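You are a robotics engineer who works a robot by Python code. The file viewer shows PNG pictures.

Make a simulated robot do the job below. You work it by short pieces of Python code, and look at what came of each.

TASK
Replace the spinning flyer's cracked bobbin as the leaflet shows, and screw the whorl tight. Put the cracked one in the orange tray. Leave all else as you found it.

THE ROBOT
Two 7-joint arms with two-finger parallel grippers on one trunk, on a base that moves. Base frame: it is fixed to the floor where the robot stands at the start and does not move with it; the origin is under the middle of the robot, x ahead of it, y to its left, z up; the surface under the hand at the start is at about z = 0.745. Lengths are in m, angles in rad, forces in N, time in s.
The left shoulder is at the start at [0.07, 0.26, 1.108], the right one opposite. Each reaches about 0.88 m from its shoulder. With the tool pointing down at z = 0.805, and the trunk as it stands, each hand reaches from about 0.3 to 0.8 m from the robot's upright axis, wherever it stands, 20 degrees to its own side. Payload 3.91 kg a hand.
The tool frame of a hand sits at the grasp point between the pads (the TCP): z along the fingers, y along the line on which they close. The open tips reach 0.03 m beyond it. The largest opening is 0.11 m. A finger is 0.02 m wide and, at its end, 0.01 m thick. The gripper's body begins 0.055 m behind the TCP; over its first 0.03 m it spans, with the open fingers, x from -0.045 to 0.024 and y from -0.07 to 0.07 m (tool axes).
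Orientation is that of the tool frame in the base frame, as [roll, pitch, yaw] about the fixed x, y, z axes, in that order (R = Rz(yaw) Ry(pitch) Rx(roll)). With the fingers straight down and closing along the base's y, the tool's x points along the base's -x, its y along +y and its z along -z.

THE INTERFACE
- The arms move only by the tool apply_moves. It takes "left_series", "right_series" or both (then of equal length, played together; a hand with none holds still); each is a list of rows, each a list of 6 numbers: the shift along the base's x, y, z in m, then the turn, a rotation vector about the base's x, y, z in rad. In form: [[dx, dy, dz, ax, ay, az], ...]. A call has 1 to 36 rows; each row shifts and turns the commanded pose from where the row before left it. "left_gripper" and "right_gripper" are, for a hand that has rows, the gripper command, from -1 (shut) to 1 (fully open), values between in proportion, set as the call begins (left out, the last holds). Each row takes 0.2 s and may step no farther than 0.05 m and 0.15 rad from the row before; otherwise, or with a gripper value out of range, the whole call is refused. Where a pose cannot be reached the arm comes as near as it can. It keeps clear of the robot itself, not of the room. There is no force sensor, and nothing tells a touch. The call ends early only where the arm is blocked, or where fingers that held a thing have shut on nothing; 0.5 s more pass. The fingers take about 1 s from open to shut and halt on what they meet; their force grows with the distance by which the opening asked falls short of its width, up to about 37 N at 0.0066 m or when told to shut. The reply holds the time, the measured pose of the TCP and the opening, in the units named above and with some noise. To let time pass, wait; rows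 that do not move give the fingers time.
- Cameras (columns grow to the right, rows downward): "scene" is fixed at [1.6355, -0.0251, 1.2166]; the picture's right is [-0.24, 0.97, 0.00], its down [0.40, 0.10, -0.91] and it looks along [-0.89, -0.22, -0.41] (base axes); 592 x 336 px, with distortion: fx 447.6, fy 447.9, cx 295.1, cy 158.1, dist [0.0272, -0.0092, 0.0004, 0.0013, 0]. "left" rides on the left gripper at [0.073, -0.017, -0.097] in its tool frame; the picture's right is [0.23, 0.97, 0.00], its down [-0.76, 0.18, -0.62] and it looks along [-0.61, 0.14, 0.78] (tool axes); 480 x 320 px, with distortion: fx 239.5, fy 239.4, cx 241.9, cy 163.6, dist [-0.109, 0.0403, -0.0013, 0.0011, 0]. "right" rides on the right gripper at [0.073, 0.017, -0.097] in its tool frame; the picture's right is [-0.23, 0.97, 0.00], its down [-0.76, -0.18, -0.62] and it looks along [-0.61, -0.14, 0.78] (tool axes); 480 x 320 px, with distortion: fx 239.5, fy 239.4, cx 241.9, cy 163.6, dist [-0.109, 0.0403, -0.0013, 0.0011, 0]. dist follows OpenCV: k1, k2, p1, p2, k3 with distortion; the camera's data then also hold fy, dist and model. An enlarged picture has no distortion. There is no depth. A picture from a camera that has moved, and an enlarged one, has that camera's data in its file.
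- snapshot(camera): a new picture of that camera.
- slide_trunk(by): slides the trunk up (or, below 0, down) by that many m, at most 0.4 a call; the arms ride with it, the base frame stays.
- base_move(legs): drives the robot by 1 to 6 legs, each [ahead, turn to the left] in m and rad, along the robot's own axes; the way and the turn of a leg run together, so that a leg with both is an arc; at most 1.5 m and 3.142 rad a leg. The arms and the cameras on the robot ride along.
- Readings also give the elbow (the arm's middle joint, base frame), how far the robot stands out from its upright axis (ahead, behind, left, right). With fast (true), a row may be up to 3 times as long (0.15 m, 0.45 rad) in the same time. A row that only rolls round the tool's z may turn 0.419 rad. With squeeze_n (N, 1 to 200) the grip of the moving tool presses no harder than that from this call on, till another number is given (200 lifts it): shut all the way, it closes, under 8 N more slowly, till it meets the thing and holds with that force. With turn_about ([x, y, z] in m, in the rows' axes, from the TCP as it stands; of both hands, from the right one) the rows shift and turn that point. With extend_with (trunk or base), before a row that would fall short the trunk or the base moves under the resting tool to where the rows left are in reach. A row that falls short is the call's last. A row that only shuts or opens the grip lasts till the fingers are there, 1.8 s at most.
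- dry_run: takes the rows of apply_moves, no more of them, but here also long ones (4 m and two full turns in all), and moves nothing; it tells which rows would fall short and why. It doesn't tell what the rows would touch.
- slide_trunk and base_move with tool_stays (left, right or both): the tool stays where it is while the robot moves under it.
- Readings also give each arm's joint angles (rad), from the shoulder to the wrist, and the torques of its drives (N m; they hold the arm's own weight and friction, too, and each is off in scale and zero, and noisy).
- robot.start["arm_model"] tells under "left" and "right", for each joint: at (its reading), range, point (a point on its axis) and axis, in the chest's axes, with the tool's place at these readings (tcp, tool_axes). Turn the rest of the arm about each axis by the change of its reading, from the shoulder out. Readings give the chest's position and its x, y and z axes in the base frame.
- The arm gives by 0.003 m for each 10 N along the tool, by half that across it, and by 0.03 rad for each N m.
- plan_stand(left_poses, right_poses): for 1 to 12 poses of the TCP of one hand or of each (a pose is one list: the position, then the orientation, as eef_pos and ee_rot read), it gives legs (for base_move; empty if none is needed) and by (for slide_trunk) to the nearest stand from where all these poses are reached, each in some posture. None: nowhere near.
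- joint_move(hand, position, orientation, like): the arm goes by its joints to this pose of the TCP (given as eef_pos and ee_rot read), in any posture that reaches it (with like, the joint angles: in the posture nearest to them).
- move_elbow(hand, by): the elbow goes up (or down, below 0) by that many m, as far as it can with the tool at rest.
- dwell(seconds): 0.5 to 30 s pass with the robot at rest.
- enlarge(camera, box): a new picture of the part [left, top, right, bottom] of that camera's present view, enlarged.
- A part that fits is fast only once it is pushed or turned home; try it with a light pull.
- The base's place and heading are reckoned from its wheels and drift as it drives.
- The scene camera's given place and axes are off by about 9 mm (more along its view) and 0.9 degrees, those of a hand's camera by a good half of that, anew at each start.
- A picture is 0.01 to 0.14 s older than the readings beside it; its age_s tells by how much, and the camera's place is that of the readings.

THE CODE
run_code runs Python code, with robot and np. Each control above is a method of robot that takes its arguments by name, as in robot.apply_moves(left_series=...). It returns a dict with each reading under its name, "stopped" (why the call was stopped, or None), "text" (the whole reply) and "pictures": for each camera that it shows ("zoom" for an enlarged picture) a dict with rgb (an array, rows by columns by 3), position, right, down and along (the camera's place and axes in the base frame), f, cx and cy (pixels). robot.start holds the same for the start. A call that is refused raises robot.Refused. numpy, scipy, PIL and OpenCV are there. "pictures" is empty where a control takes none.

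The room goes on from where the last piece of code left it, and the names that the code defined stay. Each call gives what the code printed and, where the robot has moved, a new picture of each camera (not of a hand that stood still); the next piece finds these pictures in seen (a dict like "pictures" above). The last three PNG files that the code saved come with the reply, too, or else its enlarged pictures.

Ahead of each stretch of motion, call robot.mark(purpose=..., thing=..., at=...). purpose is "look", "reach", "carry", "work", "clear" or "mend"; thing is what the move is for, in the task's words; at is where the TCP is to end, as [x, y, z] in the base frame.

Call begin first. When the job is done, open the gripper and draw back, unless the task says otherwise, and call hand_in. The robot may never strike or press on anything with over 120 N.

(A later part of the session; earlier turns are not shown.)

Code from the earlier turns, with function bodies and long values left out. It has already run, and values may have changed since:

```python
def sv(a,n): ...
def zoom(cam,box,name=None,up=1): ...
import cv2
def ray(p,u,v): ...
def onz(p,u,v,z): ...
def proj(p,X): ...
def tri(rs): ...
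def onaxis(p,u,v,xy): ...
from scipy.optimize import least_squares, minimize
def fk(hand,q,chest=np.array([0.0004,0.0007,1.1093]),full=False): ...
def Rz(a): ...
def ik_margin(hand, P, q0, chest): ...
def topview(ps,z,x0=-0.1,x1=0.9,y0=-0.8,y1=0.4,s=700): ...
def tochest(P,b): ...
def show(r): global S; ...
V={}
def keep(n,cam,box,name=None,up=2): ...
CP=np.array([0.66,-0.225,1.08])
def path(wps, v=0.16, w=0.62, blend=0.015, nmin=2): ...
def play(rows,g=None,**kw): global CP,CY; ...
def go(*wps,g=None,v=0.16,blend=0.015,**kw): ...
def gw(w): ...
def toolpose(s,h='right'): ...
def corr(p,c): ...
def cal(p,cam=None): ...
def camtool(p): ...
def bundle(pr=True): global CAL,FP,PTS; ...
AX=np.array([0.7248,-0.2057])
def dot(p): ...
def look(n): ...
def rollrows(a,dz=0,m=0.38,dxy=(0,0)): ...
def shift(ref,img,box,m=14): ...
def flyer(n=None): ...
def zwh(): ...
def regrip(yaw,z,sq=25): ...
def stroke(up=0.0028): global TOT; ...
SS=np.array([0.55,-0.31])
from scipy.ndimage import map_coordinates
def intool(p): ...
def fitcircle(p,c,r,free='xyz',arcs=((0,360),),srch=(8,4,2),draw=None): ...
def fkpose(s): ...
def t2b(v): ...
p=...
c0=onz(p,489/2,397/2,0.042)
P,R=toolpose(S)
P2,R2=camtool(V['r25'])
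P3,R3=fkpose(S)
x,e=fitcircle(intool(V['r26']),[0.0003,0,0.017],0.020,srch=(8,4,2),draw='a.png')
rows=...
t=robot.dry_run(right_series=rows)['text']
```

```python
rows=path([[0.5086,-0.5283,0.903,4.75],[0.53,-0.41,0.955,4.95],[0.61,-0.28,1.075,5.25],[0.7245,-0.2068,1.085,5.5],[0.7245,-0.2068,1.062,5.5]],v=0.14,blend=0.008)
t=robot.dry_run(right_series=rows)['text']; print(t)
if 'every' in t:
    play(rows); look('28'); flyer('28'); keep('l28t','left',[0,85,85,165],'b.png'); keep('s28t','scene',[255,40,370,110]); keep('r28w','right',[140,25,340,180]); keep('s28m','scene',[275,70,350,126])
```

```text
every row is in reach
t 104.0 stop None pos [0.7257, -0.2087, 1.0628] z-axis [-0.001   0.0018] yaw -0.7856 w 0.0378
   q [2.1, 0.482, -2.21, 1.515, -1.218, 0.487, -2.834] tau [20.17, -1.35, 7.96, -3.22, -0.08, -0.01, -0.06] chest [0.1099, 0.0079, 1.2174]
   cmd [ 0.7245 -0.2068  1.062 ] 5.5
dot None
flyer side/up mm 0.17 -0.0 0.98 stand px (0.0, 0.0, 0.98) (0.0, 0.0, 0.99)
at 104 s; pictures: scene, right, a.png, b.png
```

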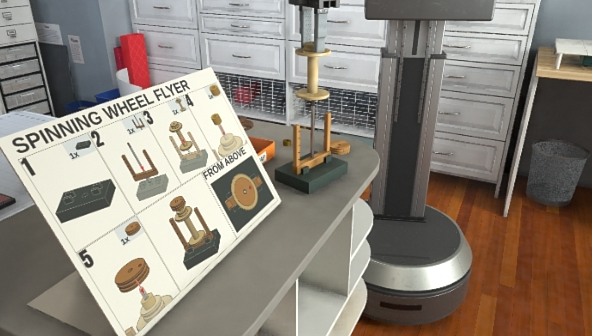

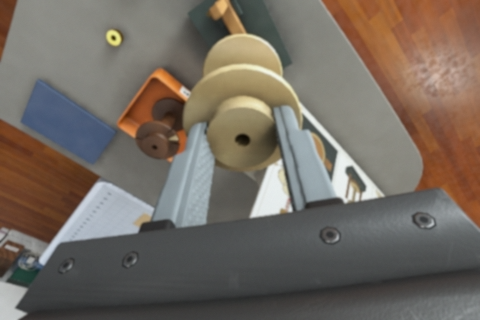

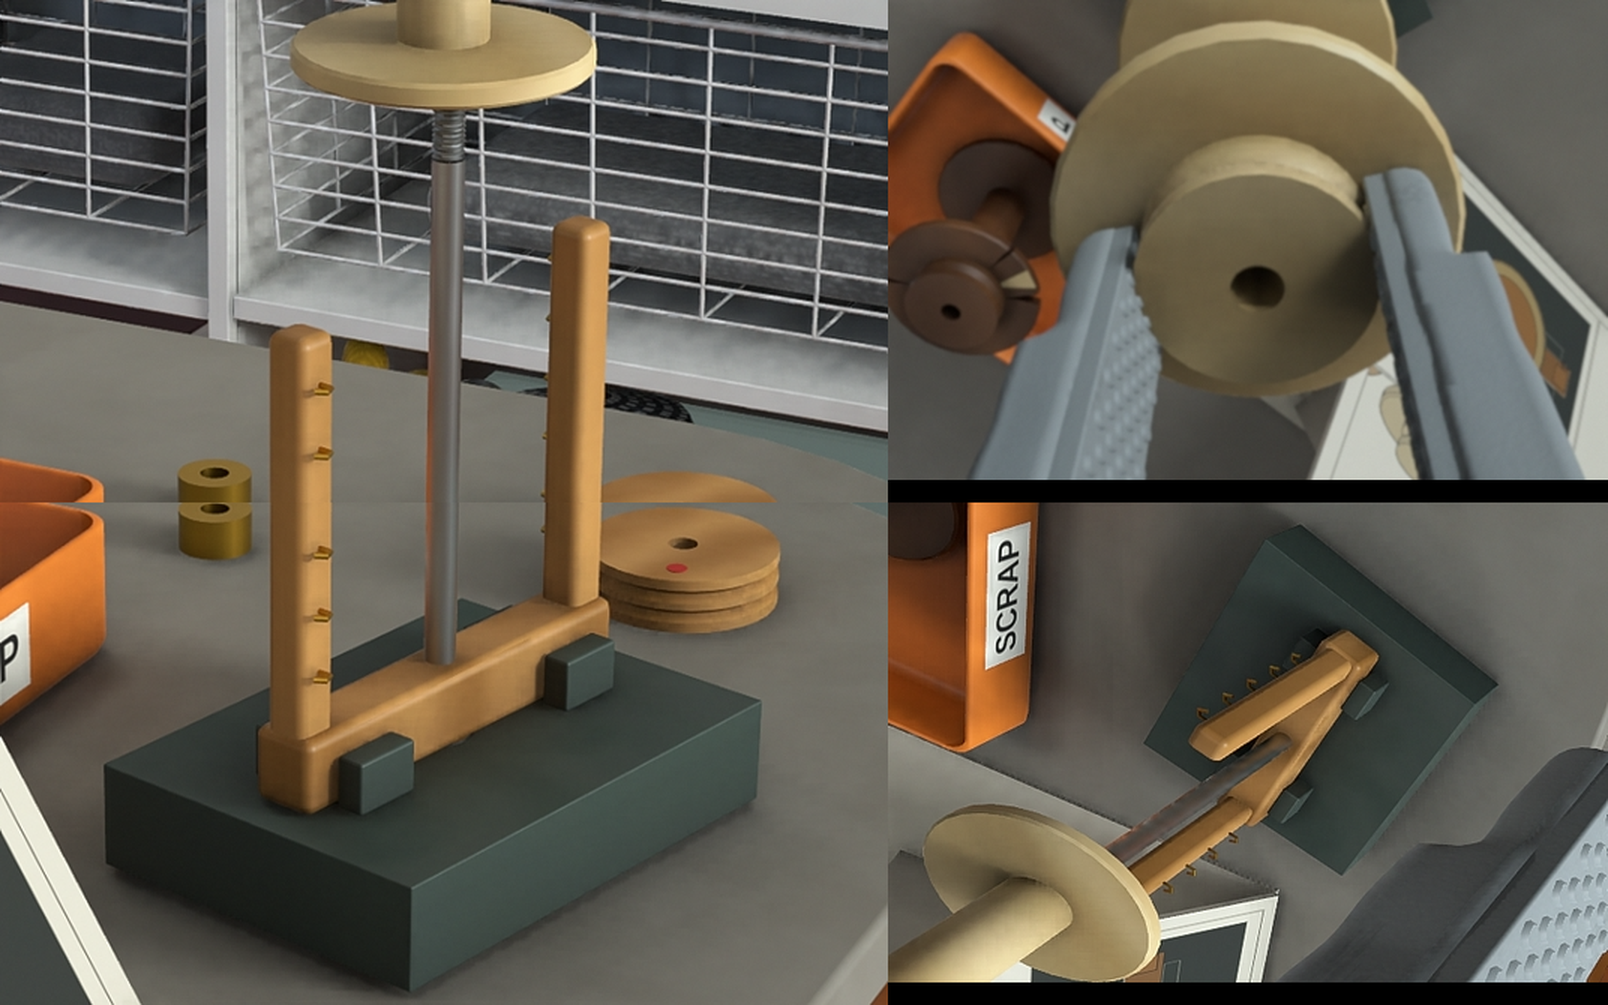

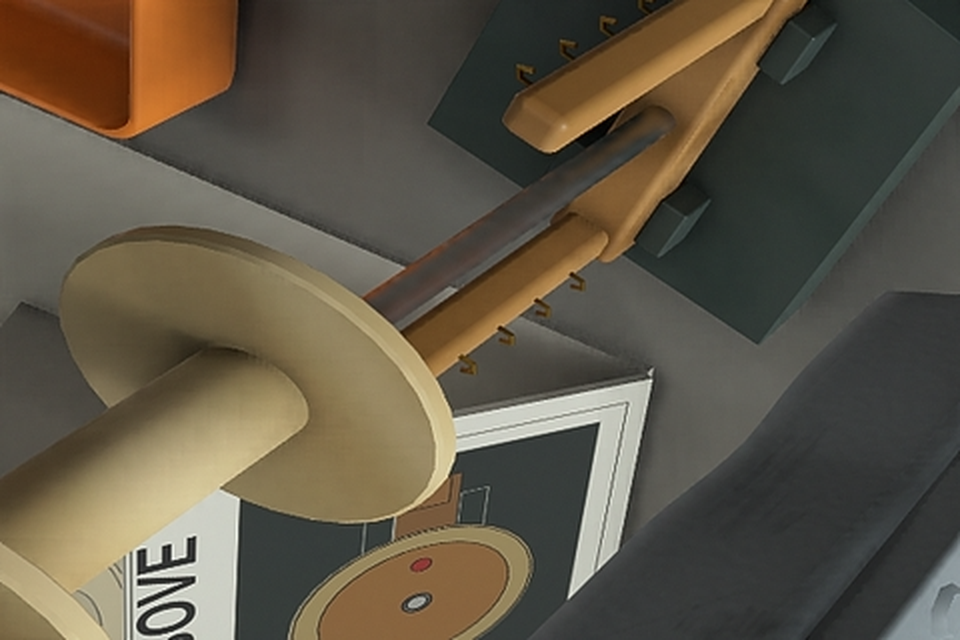

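```python
def lateral(p,r,z0,z1,c0=0,s=0.003,nz=16,pose=None):
    c=cal(p if pose is None else dict(p,**{k:pose[k] for k in('position','right','down','along')}))
    d=np.r_[AX,0]-c['position']; d[2]=0; d/=np.linalg.norm(d); n=np.array([d[1],-d[0],0])
    im=cv2.GaussianBlur(p['rgb'].astype(np.float32),(0,0),0.7); zs=np.linspace(z0,z1,nz); out=[]
    o=np.arange(-s,s,0.00005)
    for z in zs:
        e=[]
        for sg in(-1,1):
            pr=0
            for dz in(-0.001,0,0.001):
                G=proj(c,np.r_[AX,z+dz]+(c0+sg*r+o)[:,None]*n)
                pr=pr+np.stack([map_coordinates(im[...,k],[G[:,1],G[:,0]],order=3,mode='nearest') for k in range(3)],-1)
            e.append(c0+sg*r+o[np.linalg.norm(np.gradient(pr,axis=0),axis=1).argmax()])
        out.append([z,(e[0]+e[1])/2,(e[1]-e[0])/2])
    out=np.array(out); ok=np.abs(out[:,2]-np.median(out[:,2]))<0.0003
    f=least_squares(lambda a:a[0]+a[1]*(out[ok,0]-0.933)-out[ok,1],[np.median(out[:,1]),0],loss='cauchy',f_scale=0.0002).x
    return n[:2],f,round(np.median(out[:,2]),4),ok.sum(),round(np.median(out[ok,1]),5)
print(shift(V['l27t']['rgb'],V['l28t']['rgb'],(240,20,330,130),m=6))
A=[lateral(V['s28'],0.004,0.85,0.912,s=0.0015),lateral(V['l27t'],0.004,0.84,0.928,s=0.002,pose=V['l28t'])]
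B=[lateral(V['s28t'],0.011,0.95,1.01),lateral(V['l28t'],0.011,0.95,1.0,s=0.004)]
for a in A+B: print(a)
def axis(M): return np.linalg.solve(np.array([m[0] for m in M]),np.array([m[1] for m in M]))
print('shaft (offset at tip, tilt)',axis(A).T,'bobbin',axis(B).T)
O=[lateral(V['s22t'],0.011,0.955,1.01),lateral(V['l22t'],0.011,0.955,1.0,s=0.004,pose=V['l28t'])]; print('old',axis(O).T,O,shift(V['l22t']['rgb'],V['l28t']['rgb'],(240,20,330,130),m=6))
```

```text
(-0.25, -0.25, 0.99)
(array([-0.2   ,  0.9798]), array([-0.0007, -0.0067]), np.float64(0.0036), np.int64(9), np.float64(-0.00043))
(array([-0.6685, -0.7437]), array([-0.0013, -0.0005]), np.float64(0.0047), np.int64(12), np.float64(-0.00125))
(array([-0.2   ,  0.9798]), array([-0.0017, -0.0063]), np.float64(0.0109), np.int64(16), np.float64(-0.00207))
(array([-0.6685, -0.7437]), array([ 0.0009, -0.0016]), np.float64(0.0112), np.int64(7), np.float64(0.00082))
shaft (offset at tip, tilt) [[ 0.0022 -0.0003]
 [ 0.0068 -0.0055]] bobbin [[ 0.0005 -0.0017]
 [ 0.0078 -0.0048]]
old [[ 0.0003 -0.0002]
 [-0.0011 -0.0017]] [(array([-0.2   ,  0.9798]), array([-0.0003, -0.0014]), np.float64(0.0109), np.int64(16), np.float64(-0.00036)), (array([-0.6685, -0.7437]), array([-0.0001,  0.0019]), np.float64(0.0109), np.int64(13), np.float64(5e-05))] (0.25, -0.5, 1.0)
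at 104 s; pictures: none, as the robot has not moved
```

```python
def strip(p,z0=0.80,z1=1.0,w=0.016,pose=None):
    c=cal(p if pose is None else dict(p,**{k:pose[k] for k in('position','right','down','along')}))
    d=np.r_[AX,0]-c['position']; d[2]=0; d/=np.linalg.norm(d); n=np.array([d[1],-d[0],0])
    zs=np.linspace(z1,z0,800); o=np.arange(-w,w,0.0001); Z,O=np.meshgrid(zs,o,indexing='ij')
    G=proj(c,(np.r_[AX,0]+O.reshape(-1,1)*n+Z.reshape(-1,1)*[0,0,1])).reshape(Z.shape+(2,)).astype(np.float32)
    im=cv2.remap(p['rgb'],G[...,0],G[...,1],cv2.INTER_CUBIC)
    for s in(-0.011,-0.004,0,0.004,0.011): im[::4,int(round((s+w)/0.0001))]=(0,255,0)
    return im
sv(np.hstack([strip(V['s27']),strip(V['s28t']),strip(V['l27t'],pose=V['l28t']),strip(V['l28t']),strip(V['l22t'],pose=V['l28t'])]),'a.png')
```

```text
at 104 s; pictures: a.png
```

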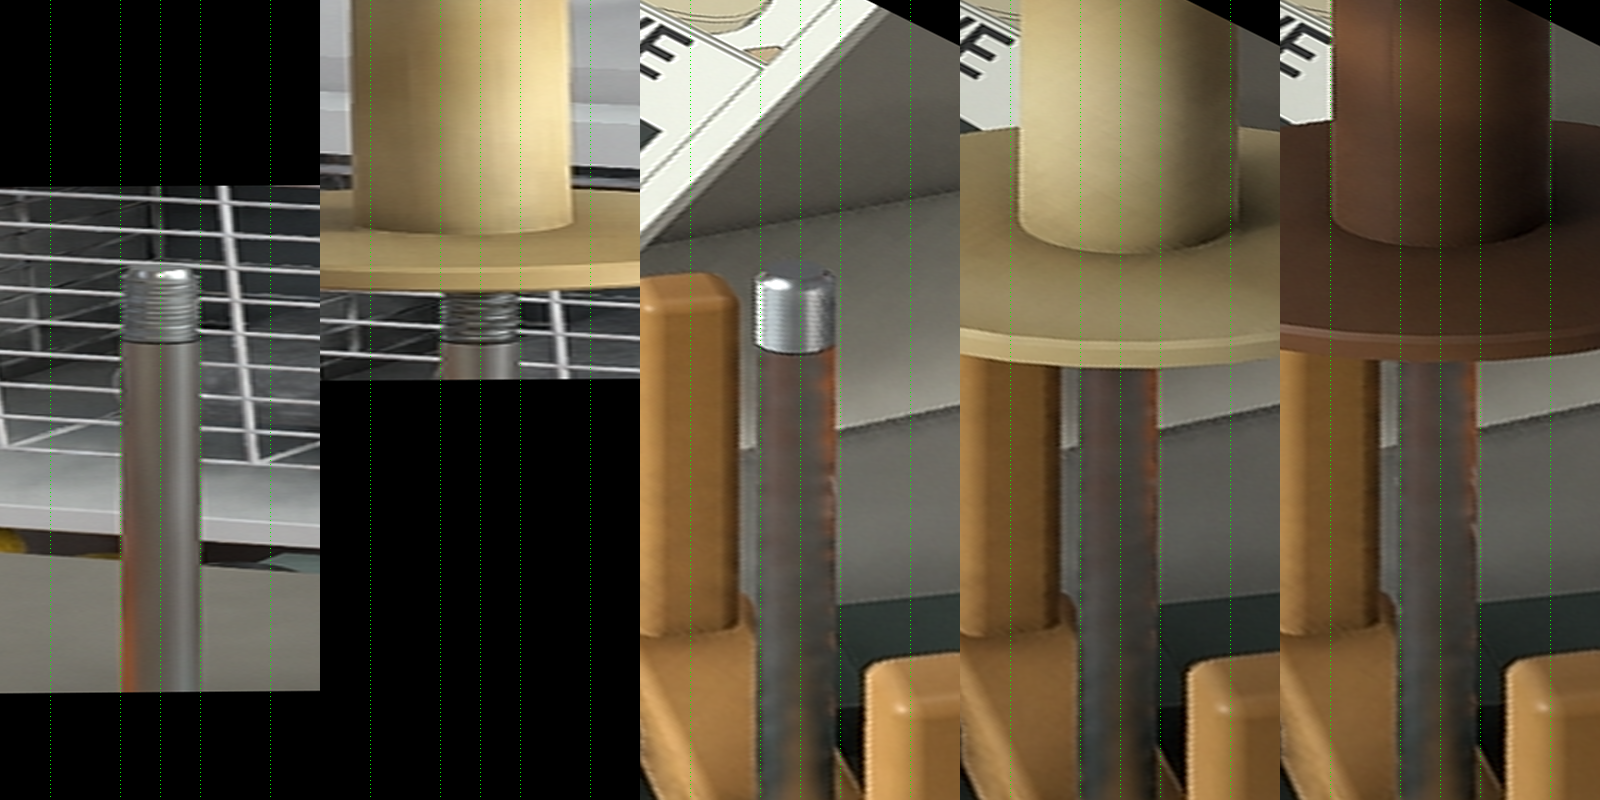

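```python
def boff(n,zlo=0.95):
    keep('l%st'%n,'left',[0,85,85,165]); keep('s%st'%n,'scene',[255,40,370,110])
    sh=shift(V['l28t']['rgb'],V['l%st'%n]['rgb'],(330,100,400,180),m=6)
    pl=dict(V['l%st'%n]); pl['cx']+=sh[0]; pl['cy']+=sh[1]
    B=[lateral(V['s%st'%n],0.011,zlo,zlo+0.055),lateral(pl,0.011,zlo,zlo+0.045,s=0.003,pose=V['l28t'])]
    d=np.linalg.solve(np.array([b[0] for b in B]),np.array([0.0002-B[0][1][0],-0.0004-B[1][1][0]]))
    print(sh,B,'move',d)
    sv(np.hstack([strip(V['s%st'%n]),strip(pl,pose=V['l28t'])]),'b.png'); return d
go([CP[0]-0.0002,CP[1]+0.0017,1.058,5.5],v=0.02)
d=boff('29'); look('29'); flyer('29')
```

```text
t 104.8 stop None pos [0.7249, -0.2065, 1.0586] z-axis [-0.001   0.0018] yaw -0.7856 w 0.0378
   q [2.091, 0.482, -2.206, 1.522, -1.213, 0.476, -2.824] tau [19.37, -1.24, 7.57, -3.4, 0.03, 0.01, -0.12] chest [0.1099, 0.0077, 1.2174]
   cmd [ 0.7243 -0.2051  1.058 ] 5.5
(0.0, 0.0, 1.0) [(array([-0.2   ,  0.9798]), array([ 0.0006, -0.0067]), np.float64(0.0109), np.int64(16), np.float64(0.0003)), (array([-0.6685, -0.7437]), array([0.    , 0.0015]), np.float64(0.011), np.int64(10), np.float64(5e-05))] move [ 0.0009 -0.0002]
dot None
flyer side/up mm 0.17 -0.0 0.98 stand px (0.0, 0.0, 0.98) (0.0, 0.0, 0.99)
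at 105 s; pictures: scene, right, b.png, a.png
```

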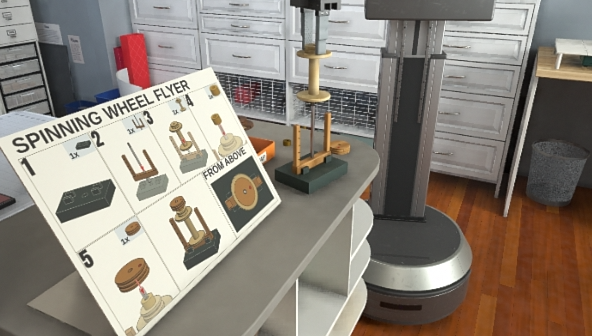

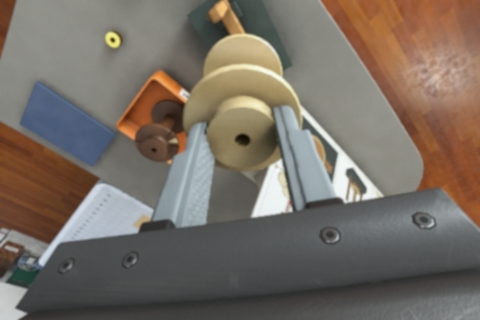

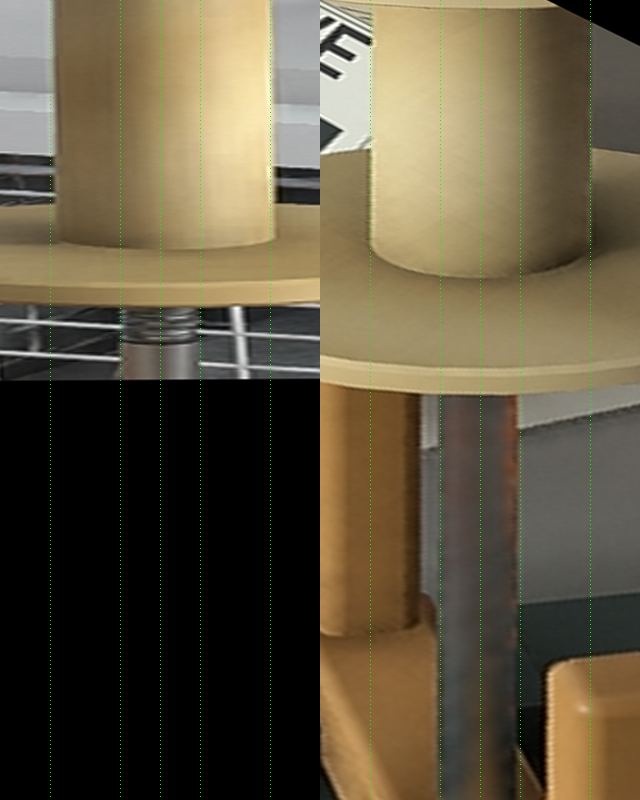

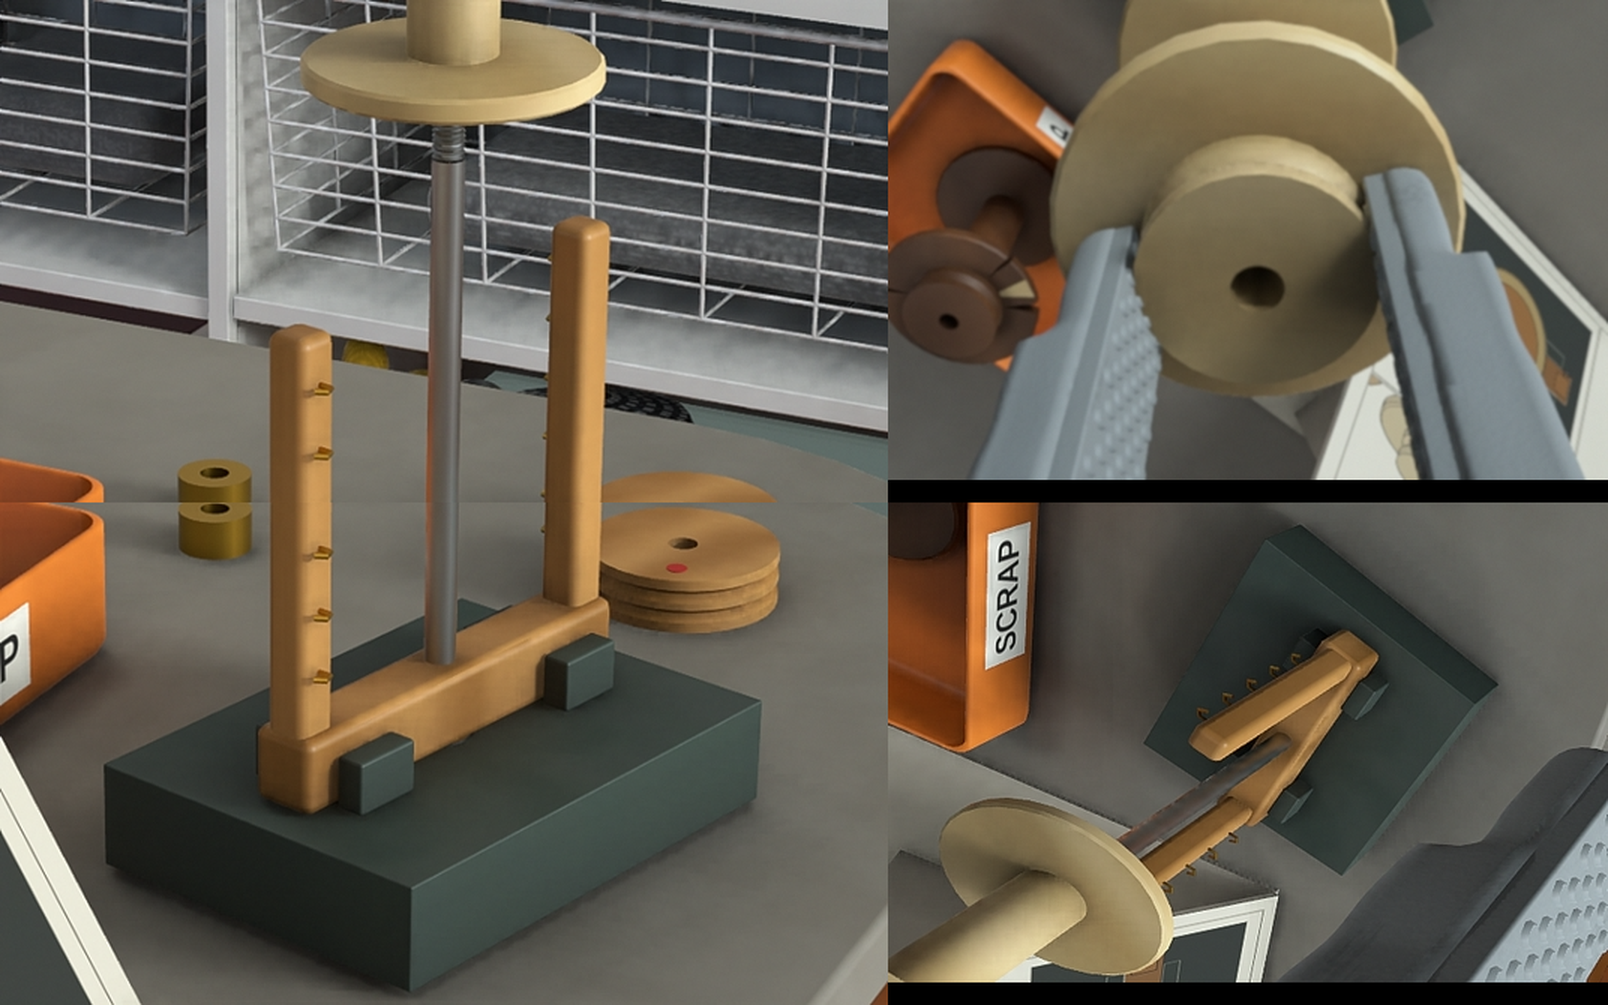

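```python
play([[0.0006,-0.0002,-0.001,0,0,0],[0,0,-0.002,0,0,0],[0,0,-0.0025,0,0,0],[0,0,-0.0025,0,0,0]])
d=boff('30',0.94); look('30'); flyer('30'); print(shift(V['r29']['rgb'],V['r30']['rgb'],(222,170,272,215)), shift(V['s29t']['rgb'],V['s30t']['rgb'],(260,255,340,295),m=25))
```

```text
t 105.9 stop None pos [0.7245, -0.2064, 1.0508] z-axis [-0.001   0.0018] yaw -0.7856 w 0.0378
   q [2.079, 0.483, -2.206, 1.527, -1.204, 0.463, -2.817] tau [19.42, -1.4, 7.81, -3.27, 0.01, 0.07, -0.06] chest [0.1099, 0.0076, 1.2174]
   cmd [ 0.7249 -0.2053  1.05  ] 5.5
(0.25, 0.25, 1.0) [(array([-0.2   ,  0.9798]), array([ 0.0005, -0.0005]), np.float64(0.0109), np.int64(15), np.float64(0.00043)), (array([-0.6685, -0.7437]), array([-0.0001, -0.0006]), np.float64(0.011), np.int64(10), np.float64(-0.00015))] move [ 0.0006 -0.0002]
dot None
flyer side/up mm 0.17 -0.0 0.98 stand px (0.0, 0.0, 0.98) (0.0, 0.0, 0.99)
(0.0, -0.25, 1.0) (0.0, 16.0, 0.97)
at 106 s; pictures: scene, right, b.png, a.png
```

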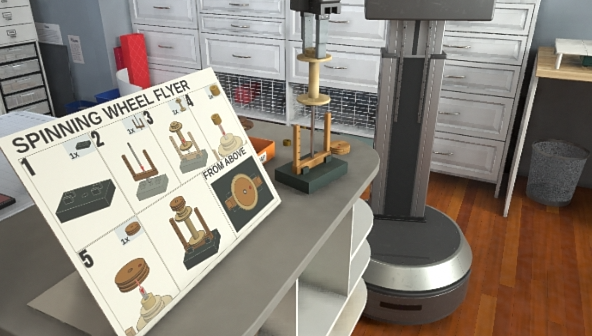

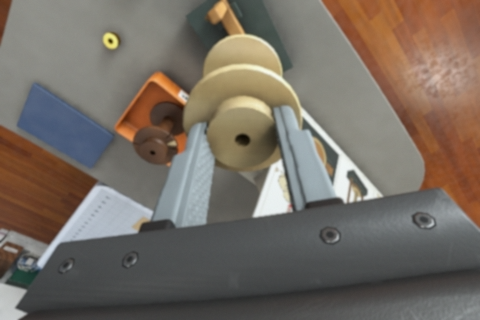

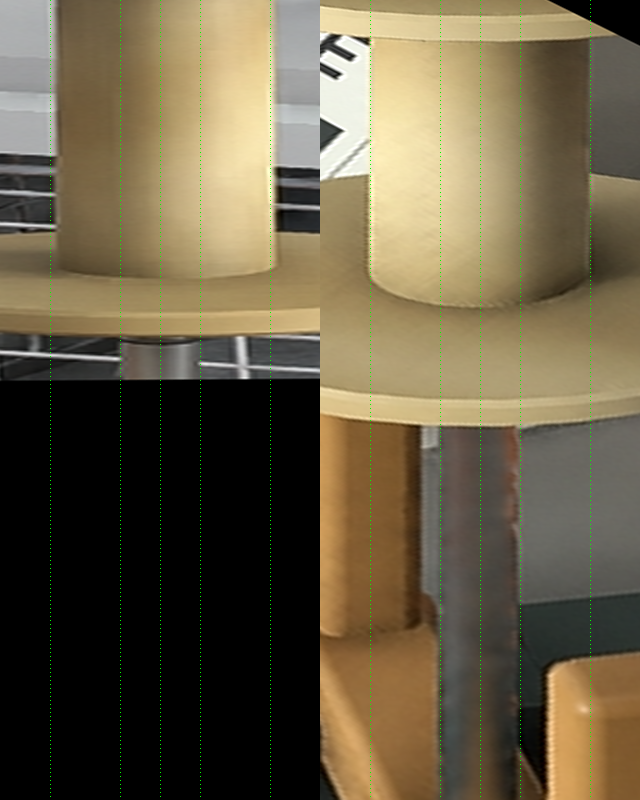

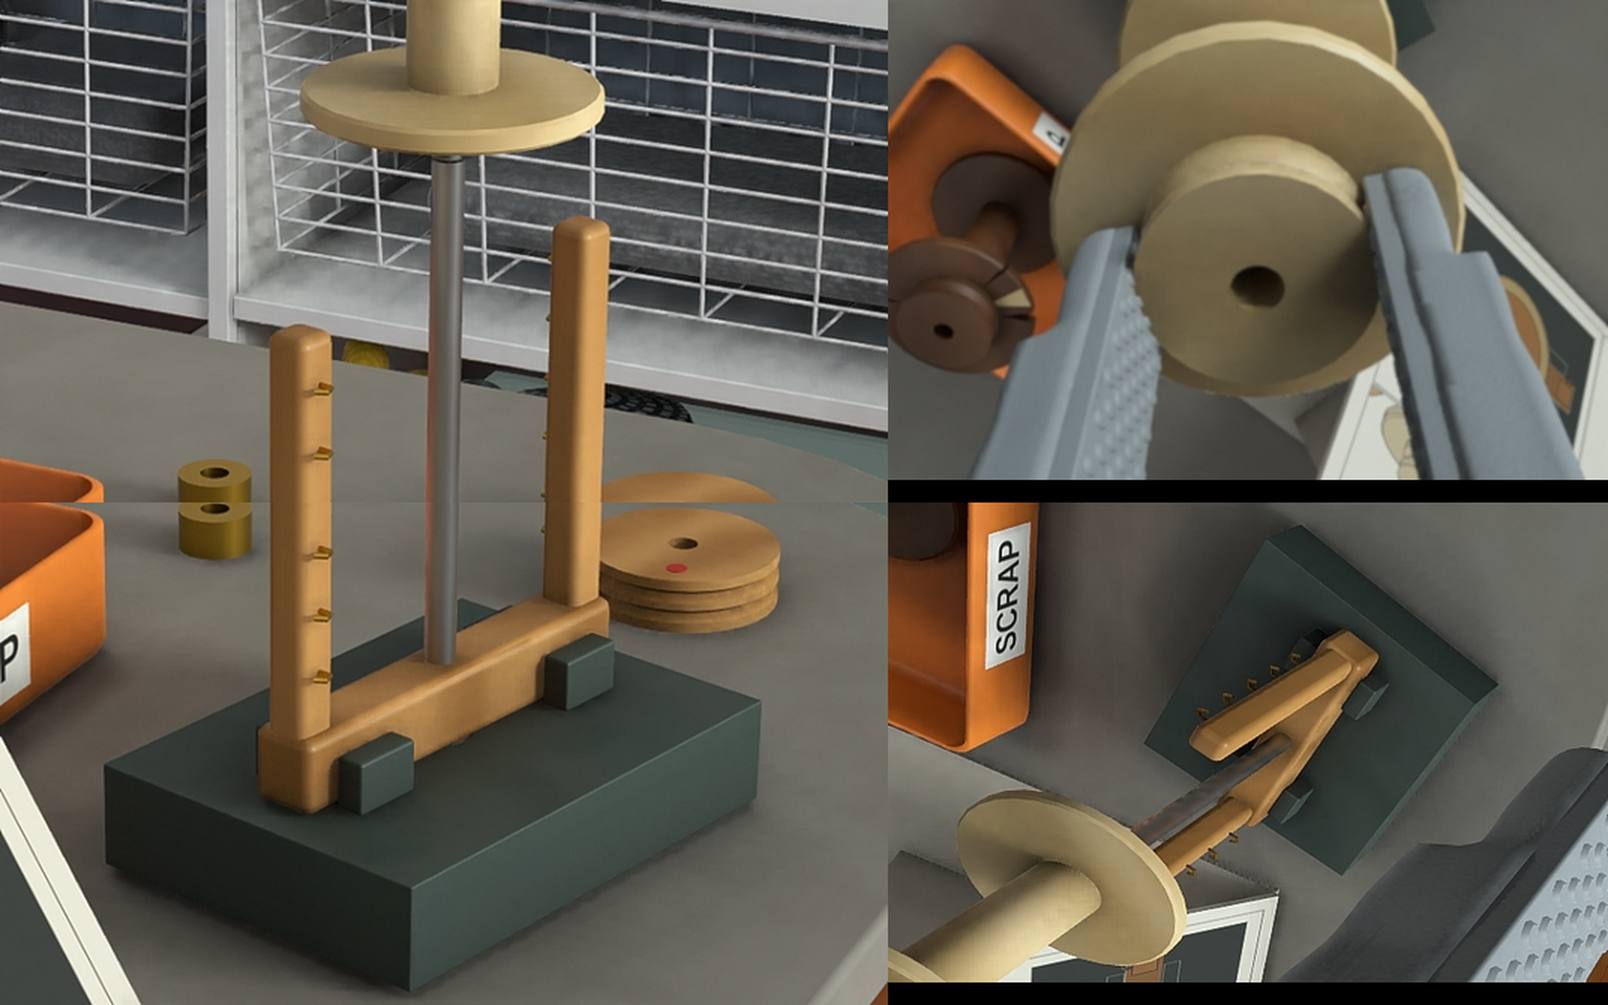

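```python
go([0.7251,-0.2056,1.02,5.5],v=0.05)
s=shift(V['r29']['rgb'],zoom('right',[140,60,340,195])['rgb'],(222,170,272,215)); print(s); flyer()
if abs(s[1])<2 and S['right_eef_pos'][2]<1.0235:
    go([0.7247,-0.2066,0.9183,5.5],v=0.06)
look('31'); flyer('31')
print(fitcircle(intool(V['r31']),[0.001,0,0.0167],0.020,arcs=((-50,50),(130,160),(200,230)),srch=(5,3,2)))
```

```text
t 107.2 stop None pos [0.7255, -0.2073, 1.0217] z-axis [-0.001   0.0018] yaw -0.7856 w 0.0378
   q [2.021, 0.489, -2.21, 1.531, -1.168, 0.414, -2.805] tau [19.84, -1.02, 7.91, -3.2, 0.05, -0.06, -0.1] chest [0.1099, 0.0076, 1.2174]
   cmd [ 0.7251 -0.2056  1.02  ] 5.5
(0.0, -0.25, 1.0)
flyer side/up mm 0.17 -0.0 0.98 stand px (0.0, 0.0, 0.99) (0.0, 0.0, 0.99)
t 109.7 stop None pos [0.7258, -0.2072, 0.9182] z-axis [-0.001   0.0018] yaw -0.7856 w 0.0378
   q [1.841, 0.48, -2.257, 1.504, -1.025, 0.278, -2.786] tau [19.37, -0.59, 7.08, -2.1, 0.05, -0.09, -0.06] chest [0.1101, 0.0074, 1.2177]
   cmd [ 0.7247 -0.2066  0.9183] 5.5
dot None
flyer side/up mm -0.17 0.09 0.99 stand px (0.0, 0.0, 0.99) (0.0, 0.0, 0.99)
(array([ 0.0012, -0.0001,  0.0167,  0.02  ]), 0.19)
at 110 s; pictures: scene, right, a.png
```

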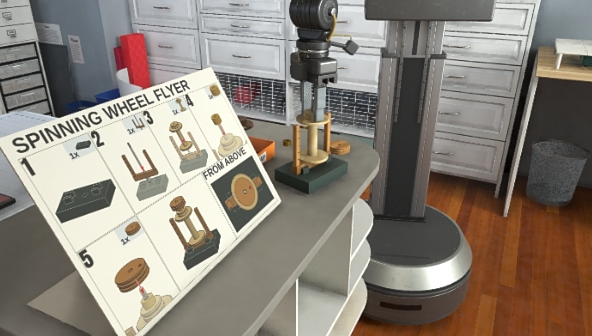

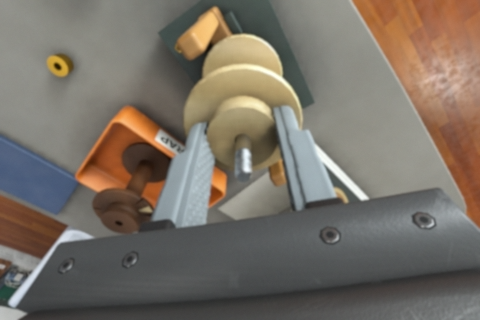

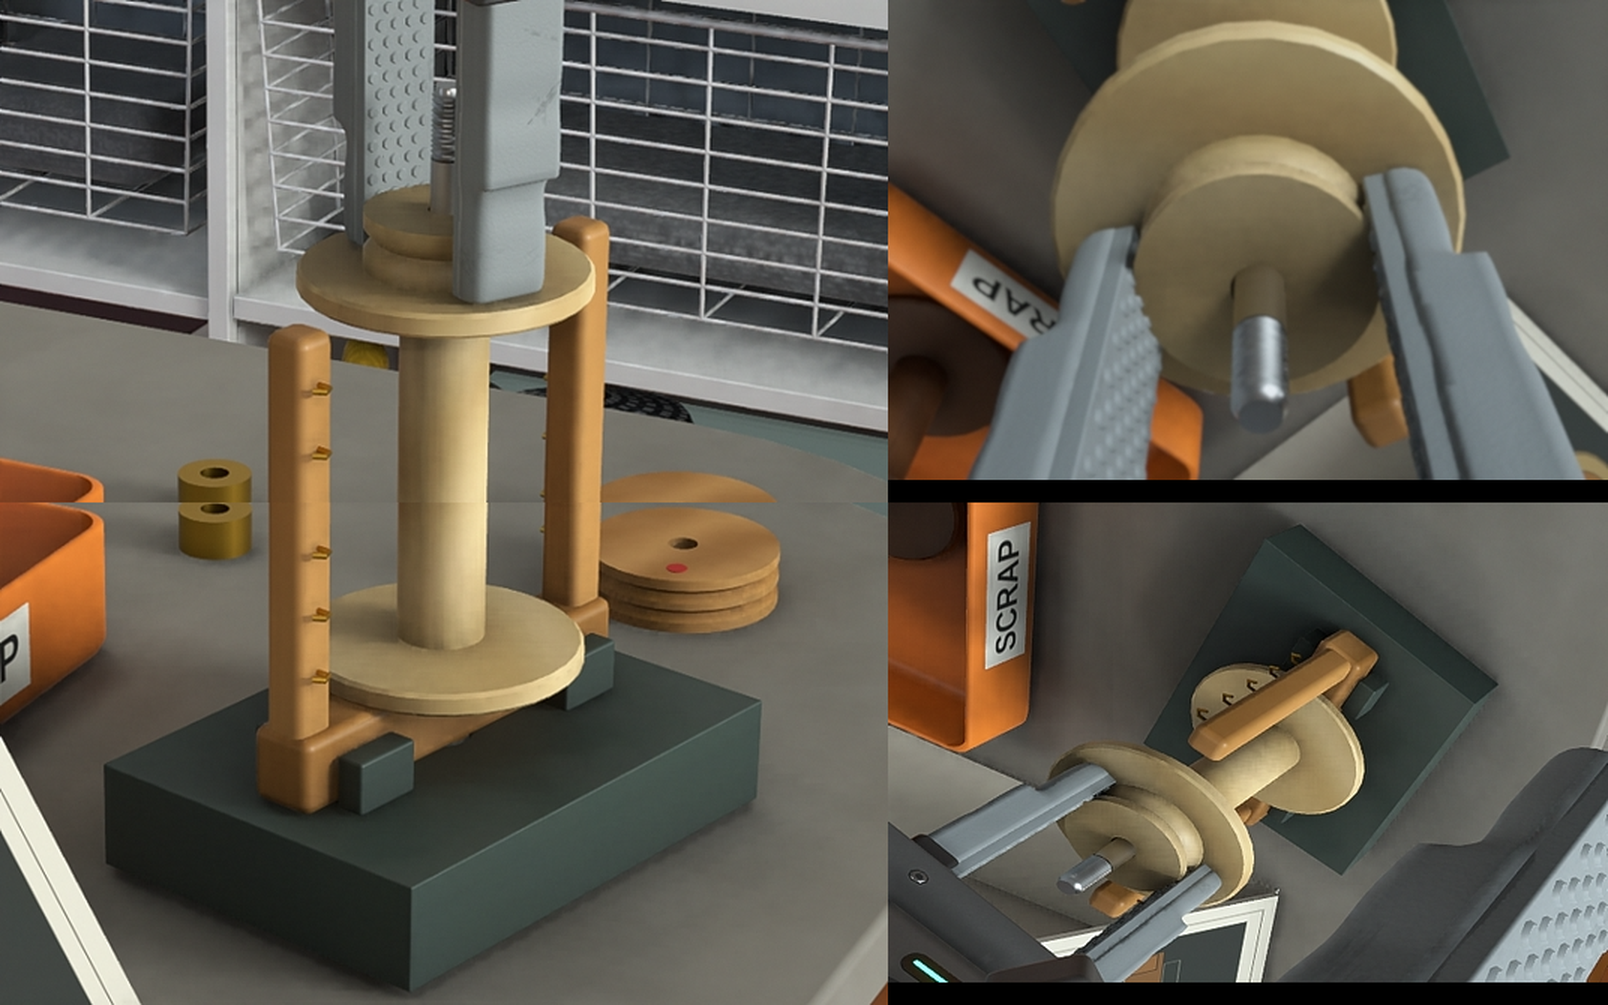

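```python
robot.mark(purpose="clear",thing="new bobbin",at=[*CP[:2],0.99])
play([[0]*6],g=gw(0.052))
robot.mark(purpose="reach",thing="spacer",at=[*SS,0.7786])
rows=path([[*CP[:2],0.992,5.5],[0.60,-0.28,0.985,5.4],[*SS,0.90,5.35],[*SS,0.7786,5.35]],v=0.15,blend=0.008)
t=robot.dry_run(right_series=rows)['text']; print(t)
if 'every' in t:
    play(rows)
    keep('r32z','right',[170,80,310,175]); x,e=fitcircle(intool(V['r32z']),[0,0,0.0205],0.011,'xyz',srch=(12,6,3),draw='b.png'); print(x,e)
    look('32'); flyer('32'); keep('l32t','left',[0,85,85,165])
```

```text
t 110.3 stop None pos [0.7258, -0.2071, 0.9181] z-axis [0.0004 0.0004] yaw -0.7856 w 0.0521
   q [1.841, 0.478, -2.257, 1.504, -1.025, 0.276, -2.786] tau [20.4, -1.22, 7.77, -2.38, -0.1, 0.06, -0.11] chest [0.11, 0.0073, 1.2176]
   cmd [ 0.7247 -0.2066  0.9183] 5.5
every row is in reach
t 114.2 stop None pos [0.5489, -0.3105, 0.7793] z-axis [-0.0035  0.0037] yaw -0.9296 w 0.0516
   q [1.47, 0.918, -2.152, 1.965, -0.967, -0.295, -2.688] tau [13.26, 2.2, 7.02, 1.01, 0.07, -0.01, -0.13] chest [0.1094, 0.0061, 1.2207]
   cmd [ 0.55   -0.31    0.7786] 5.35
[-0.0002  0.0009  0.0216  0.011 ] 0.03
dot None
flyer side/up mm -0.17 0.09 0.97 stand px (0.0, 0.0, 1.0) (0.0, 0.0, 0.99)
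at 114 s; pictures: scene, right, b.png, a.png
```

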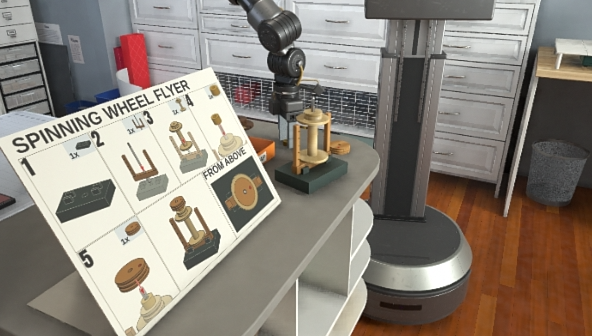

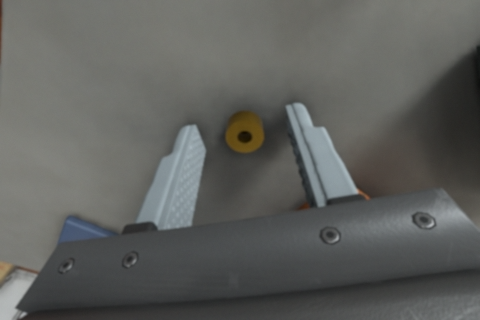

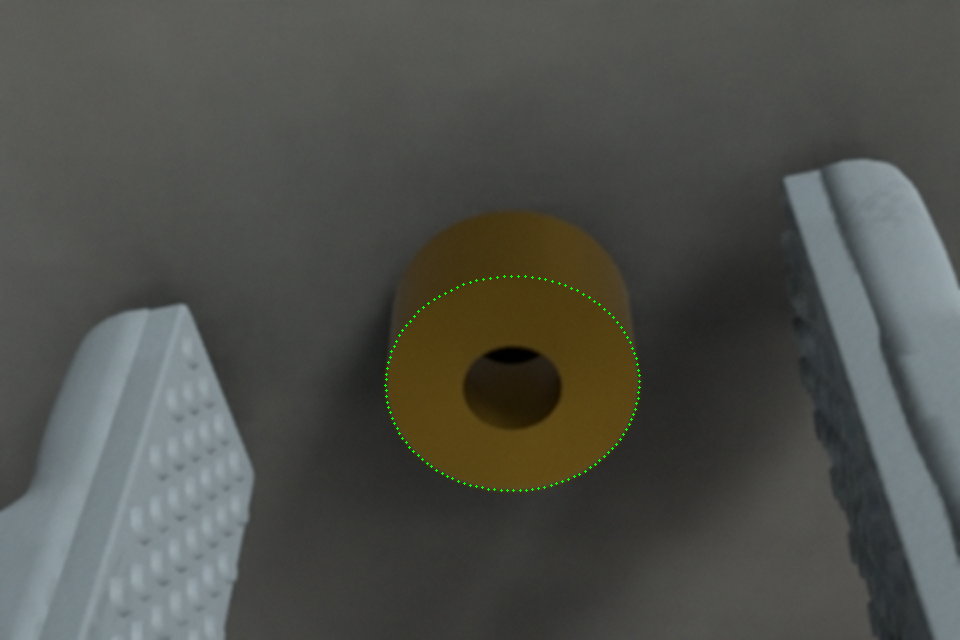

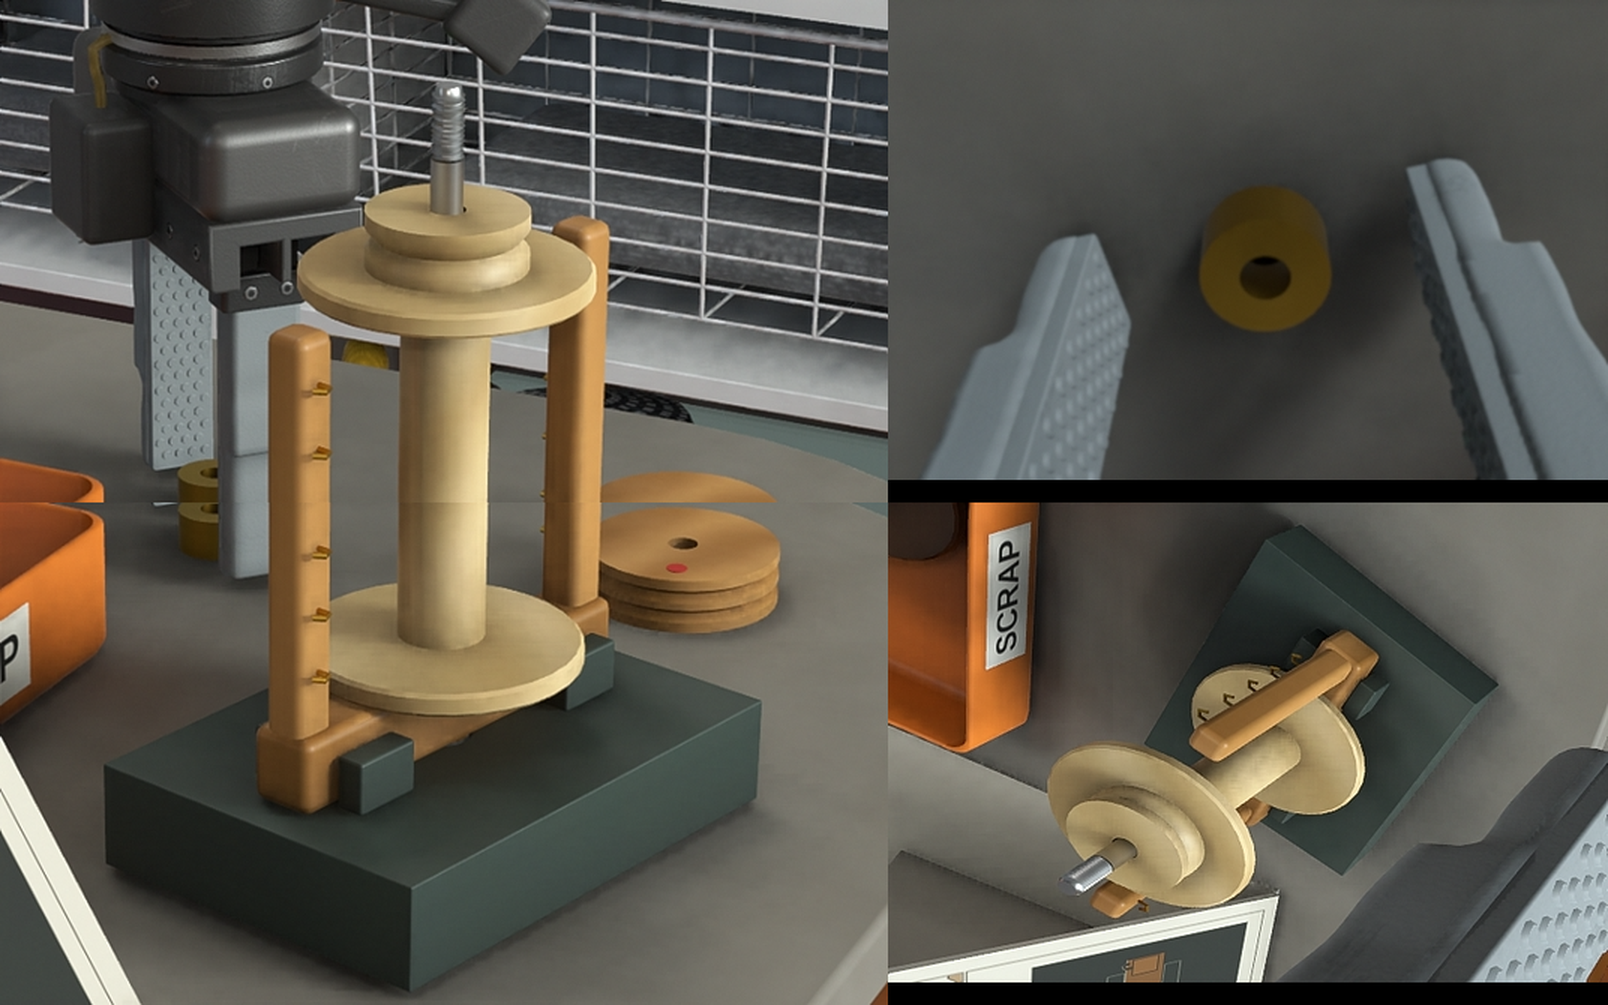

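```python
play([[0]*6],g=-1,squeeze_n=18)
if S['right_grip_width']>0.023: play([[0]*6],g=-1,squeeze_n=18)
if 0.018<S['right_grip_width']<0.023:
    robot.mark(purpose="carry",thing="spacer",at=[0.7240,-0.2060,0.9355])
    go([*SS,0.90,5.35],[0.60,-0.28,0.99,5.4],[0.7240,-0.2060,0.998,5.5],[0.7240,-0.2060,0.9715,5.5],v=0.15,blend=0.008)
    look('33'); keep('r33z','right',[170,65,310,160]); p=intool(V['r33z'])
    xs,e=fitcircle(p,[0,0,0.0216],0.011,'xyz',arcs=((-50,50),(130,230)),draw='b.png'); print('spacer',xs,e)
    print('pulley',fitcircle(p,[0,0,0.0695],0.020,'xy',arcs=((-65,50),),srch=(8,4,2),draw='c.png'))
```

```text
t 116.2 stop None pos [0.5489, -0.3103, 0.7795] z-axis [-0.0047  0.0053] yaw -0.9296 w 0.0196
   q [1.47, 0.918, -2.15, 1.965, -0.969, -0.293, -2.688] tau [13.32, 2.4, 7.03, 1.36, 0.0, 0.0, -0.17] chest [0.1094, 0.0062, 1.2207]
   cmd [ 0.55   -0.31    0.7786] 5.35
t 119.9 stop None pos [0.7221, -0.2062, 0.9735] z-axis [0.0046 0.0047] yaw -0.7796 w 0.0197
   q [1.876, 0.529, -2.091, 1.525, -1.215, 0.276, -2.831] tau [20.54, -0.13, 8.85, -2.35, -0.16, 0.09, -0.08] chest [0.11, 0.0078, 1.2183]
   cmd [ 0.724  -0.206   0.9715] 5.5
dot [425. 284.]
spacer [-0.0005 -0.0001  0.0222  0.011 ] 0.23
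pulley (array([-0.0004,  0.001 ,  0.0695,  0.02  ]), 0.2)
at 120 s; pictures: scene, right, a.png, b.png, c.png
```

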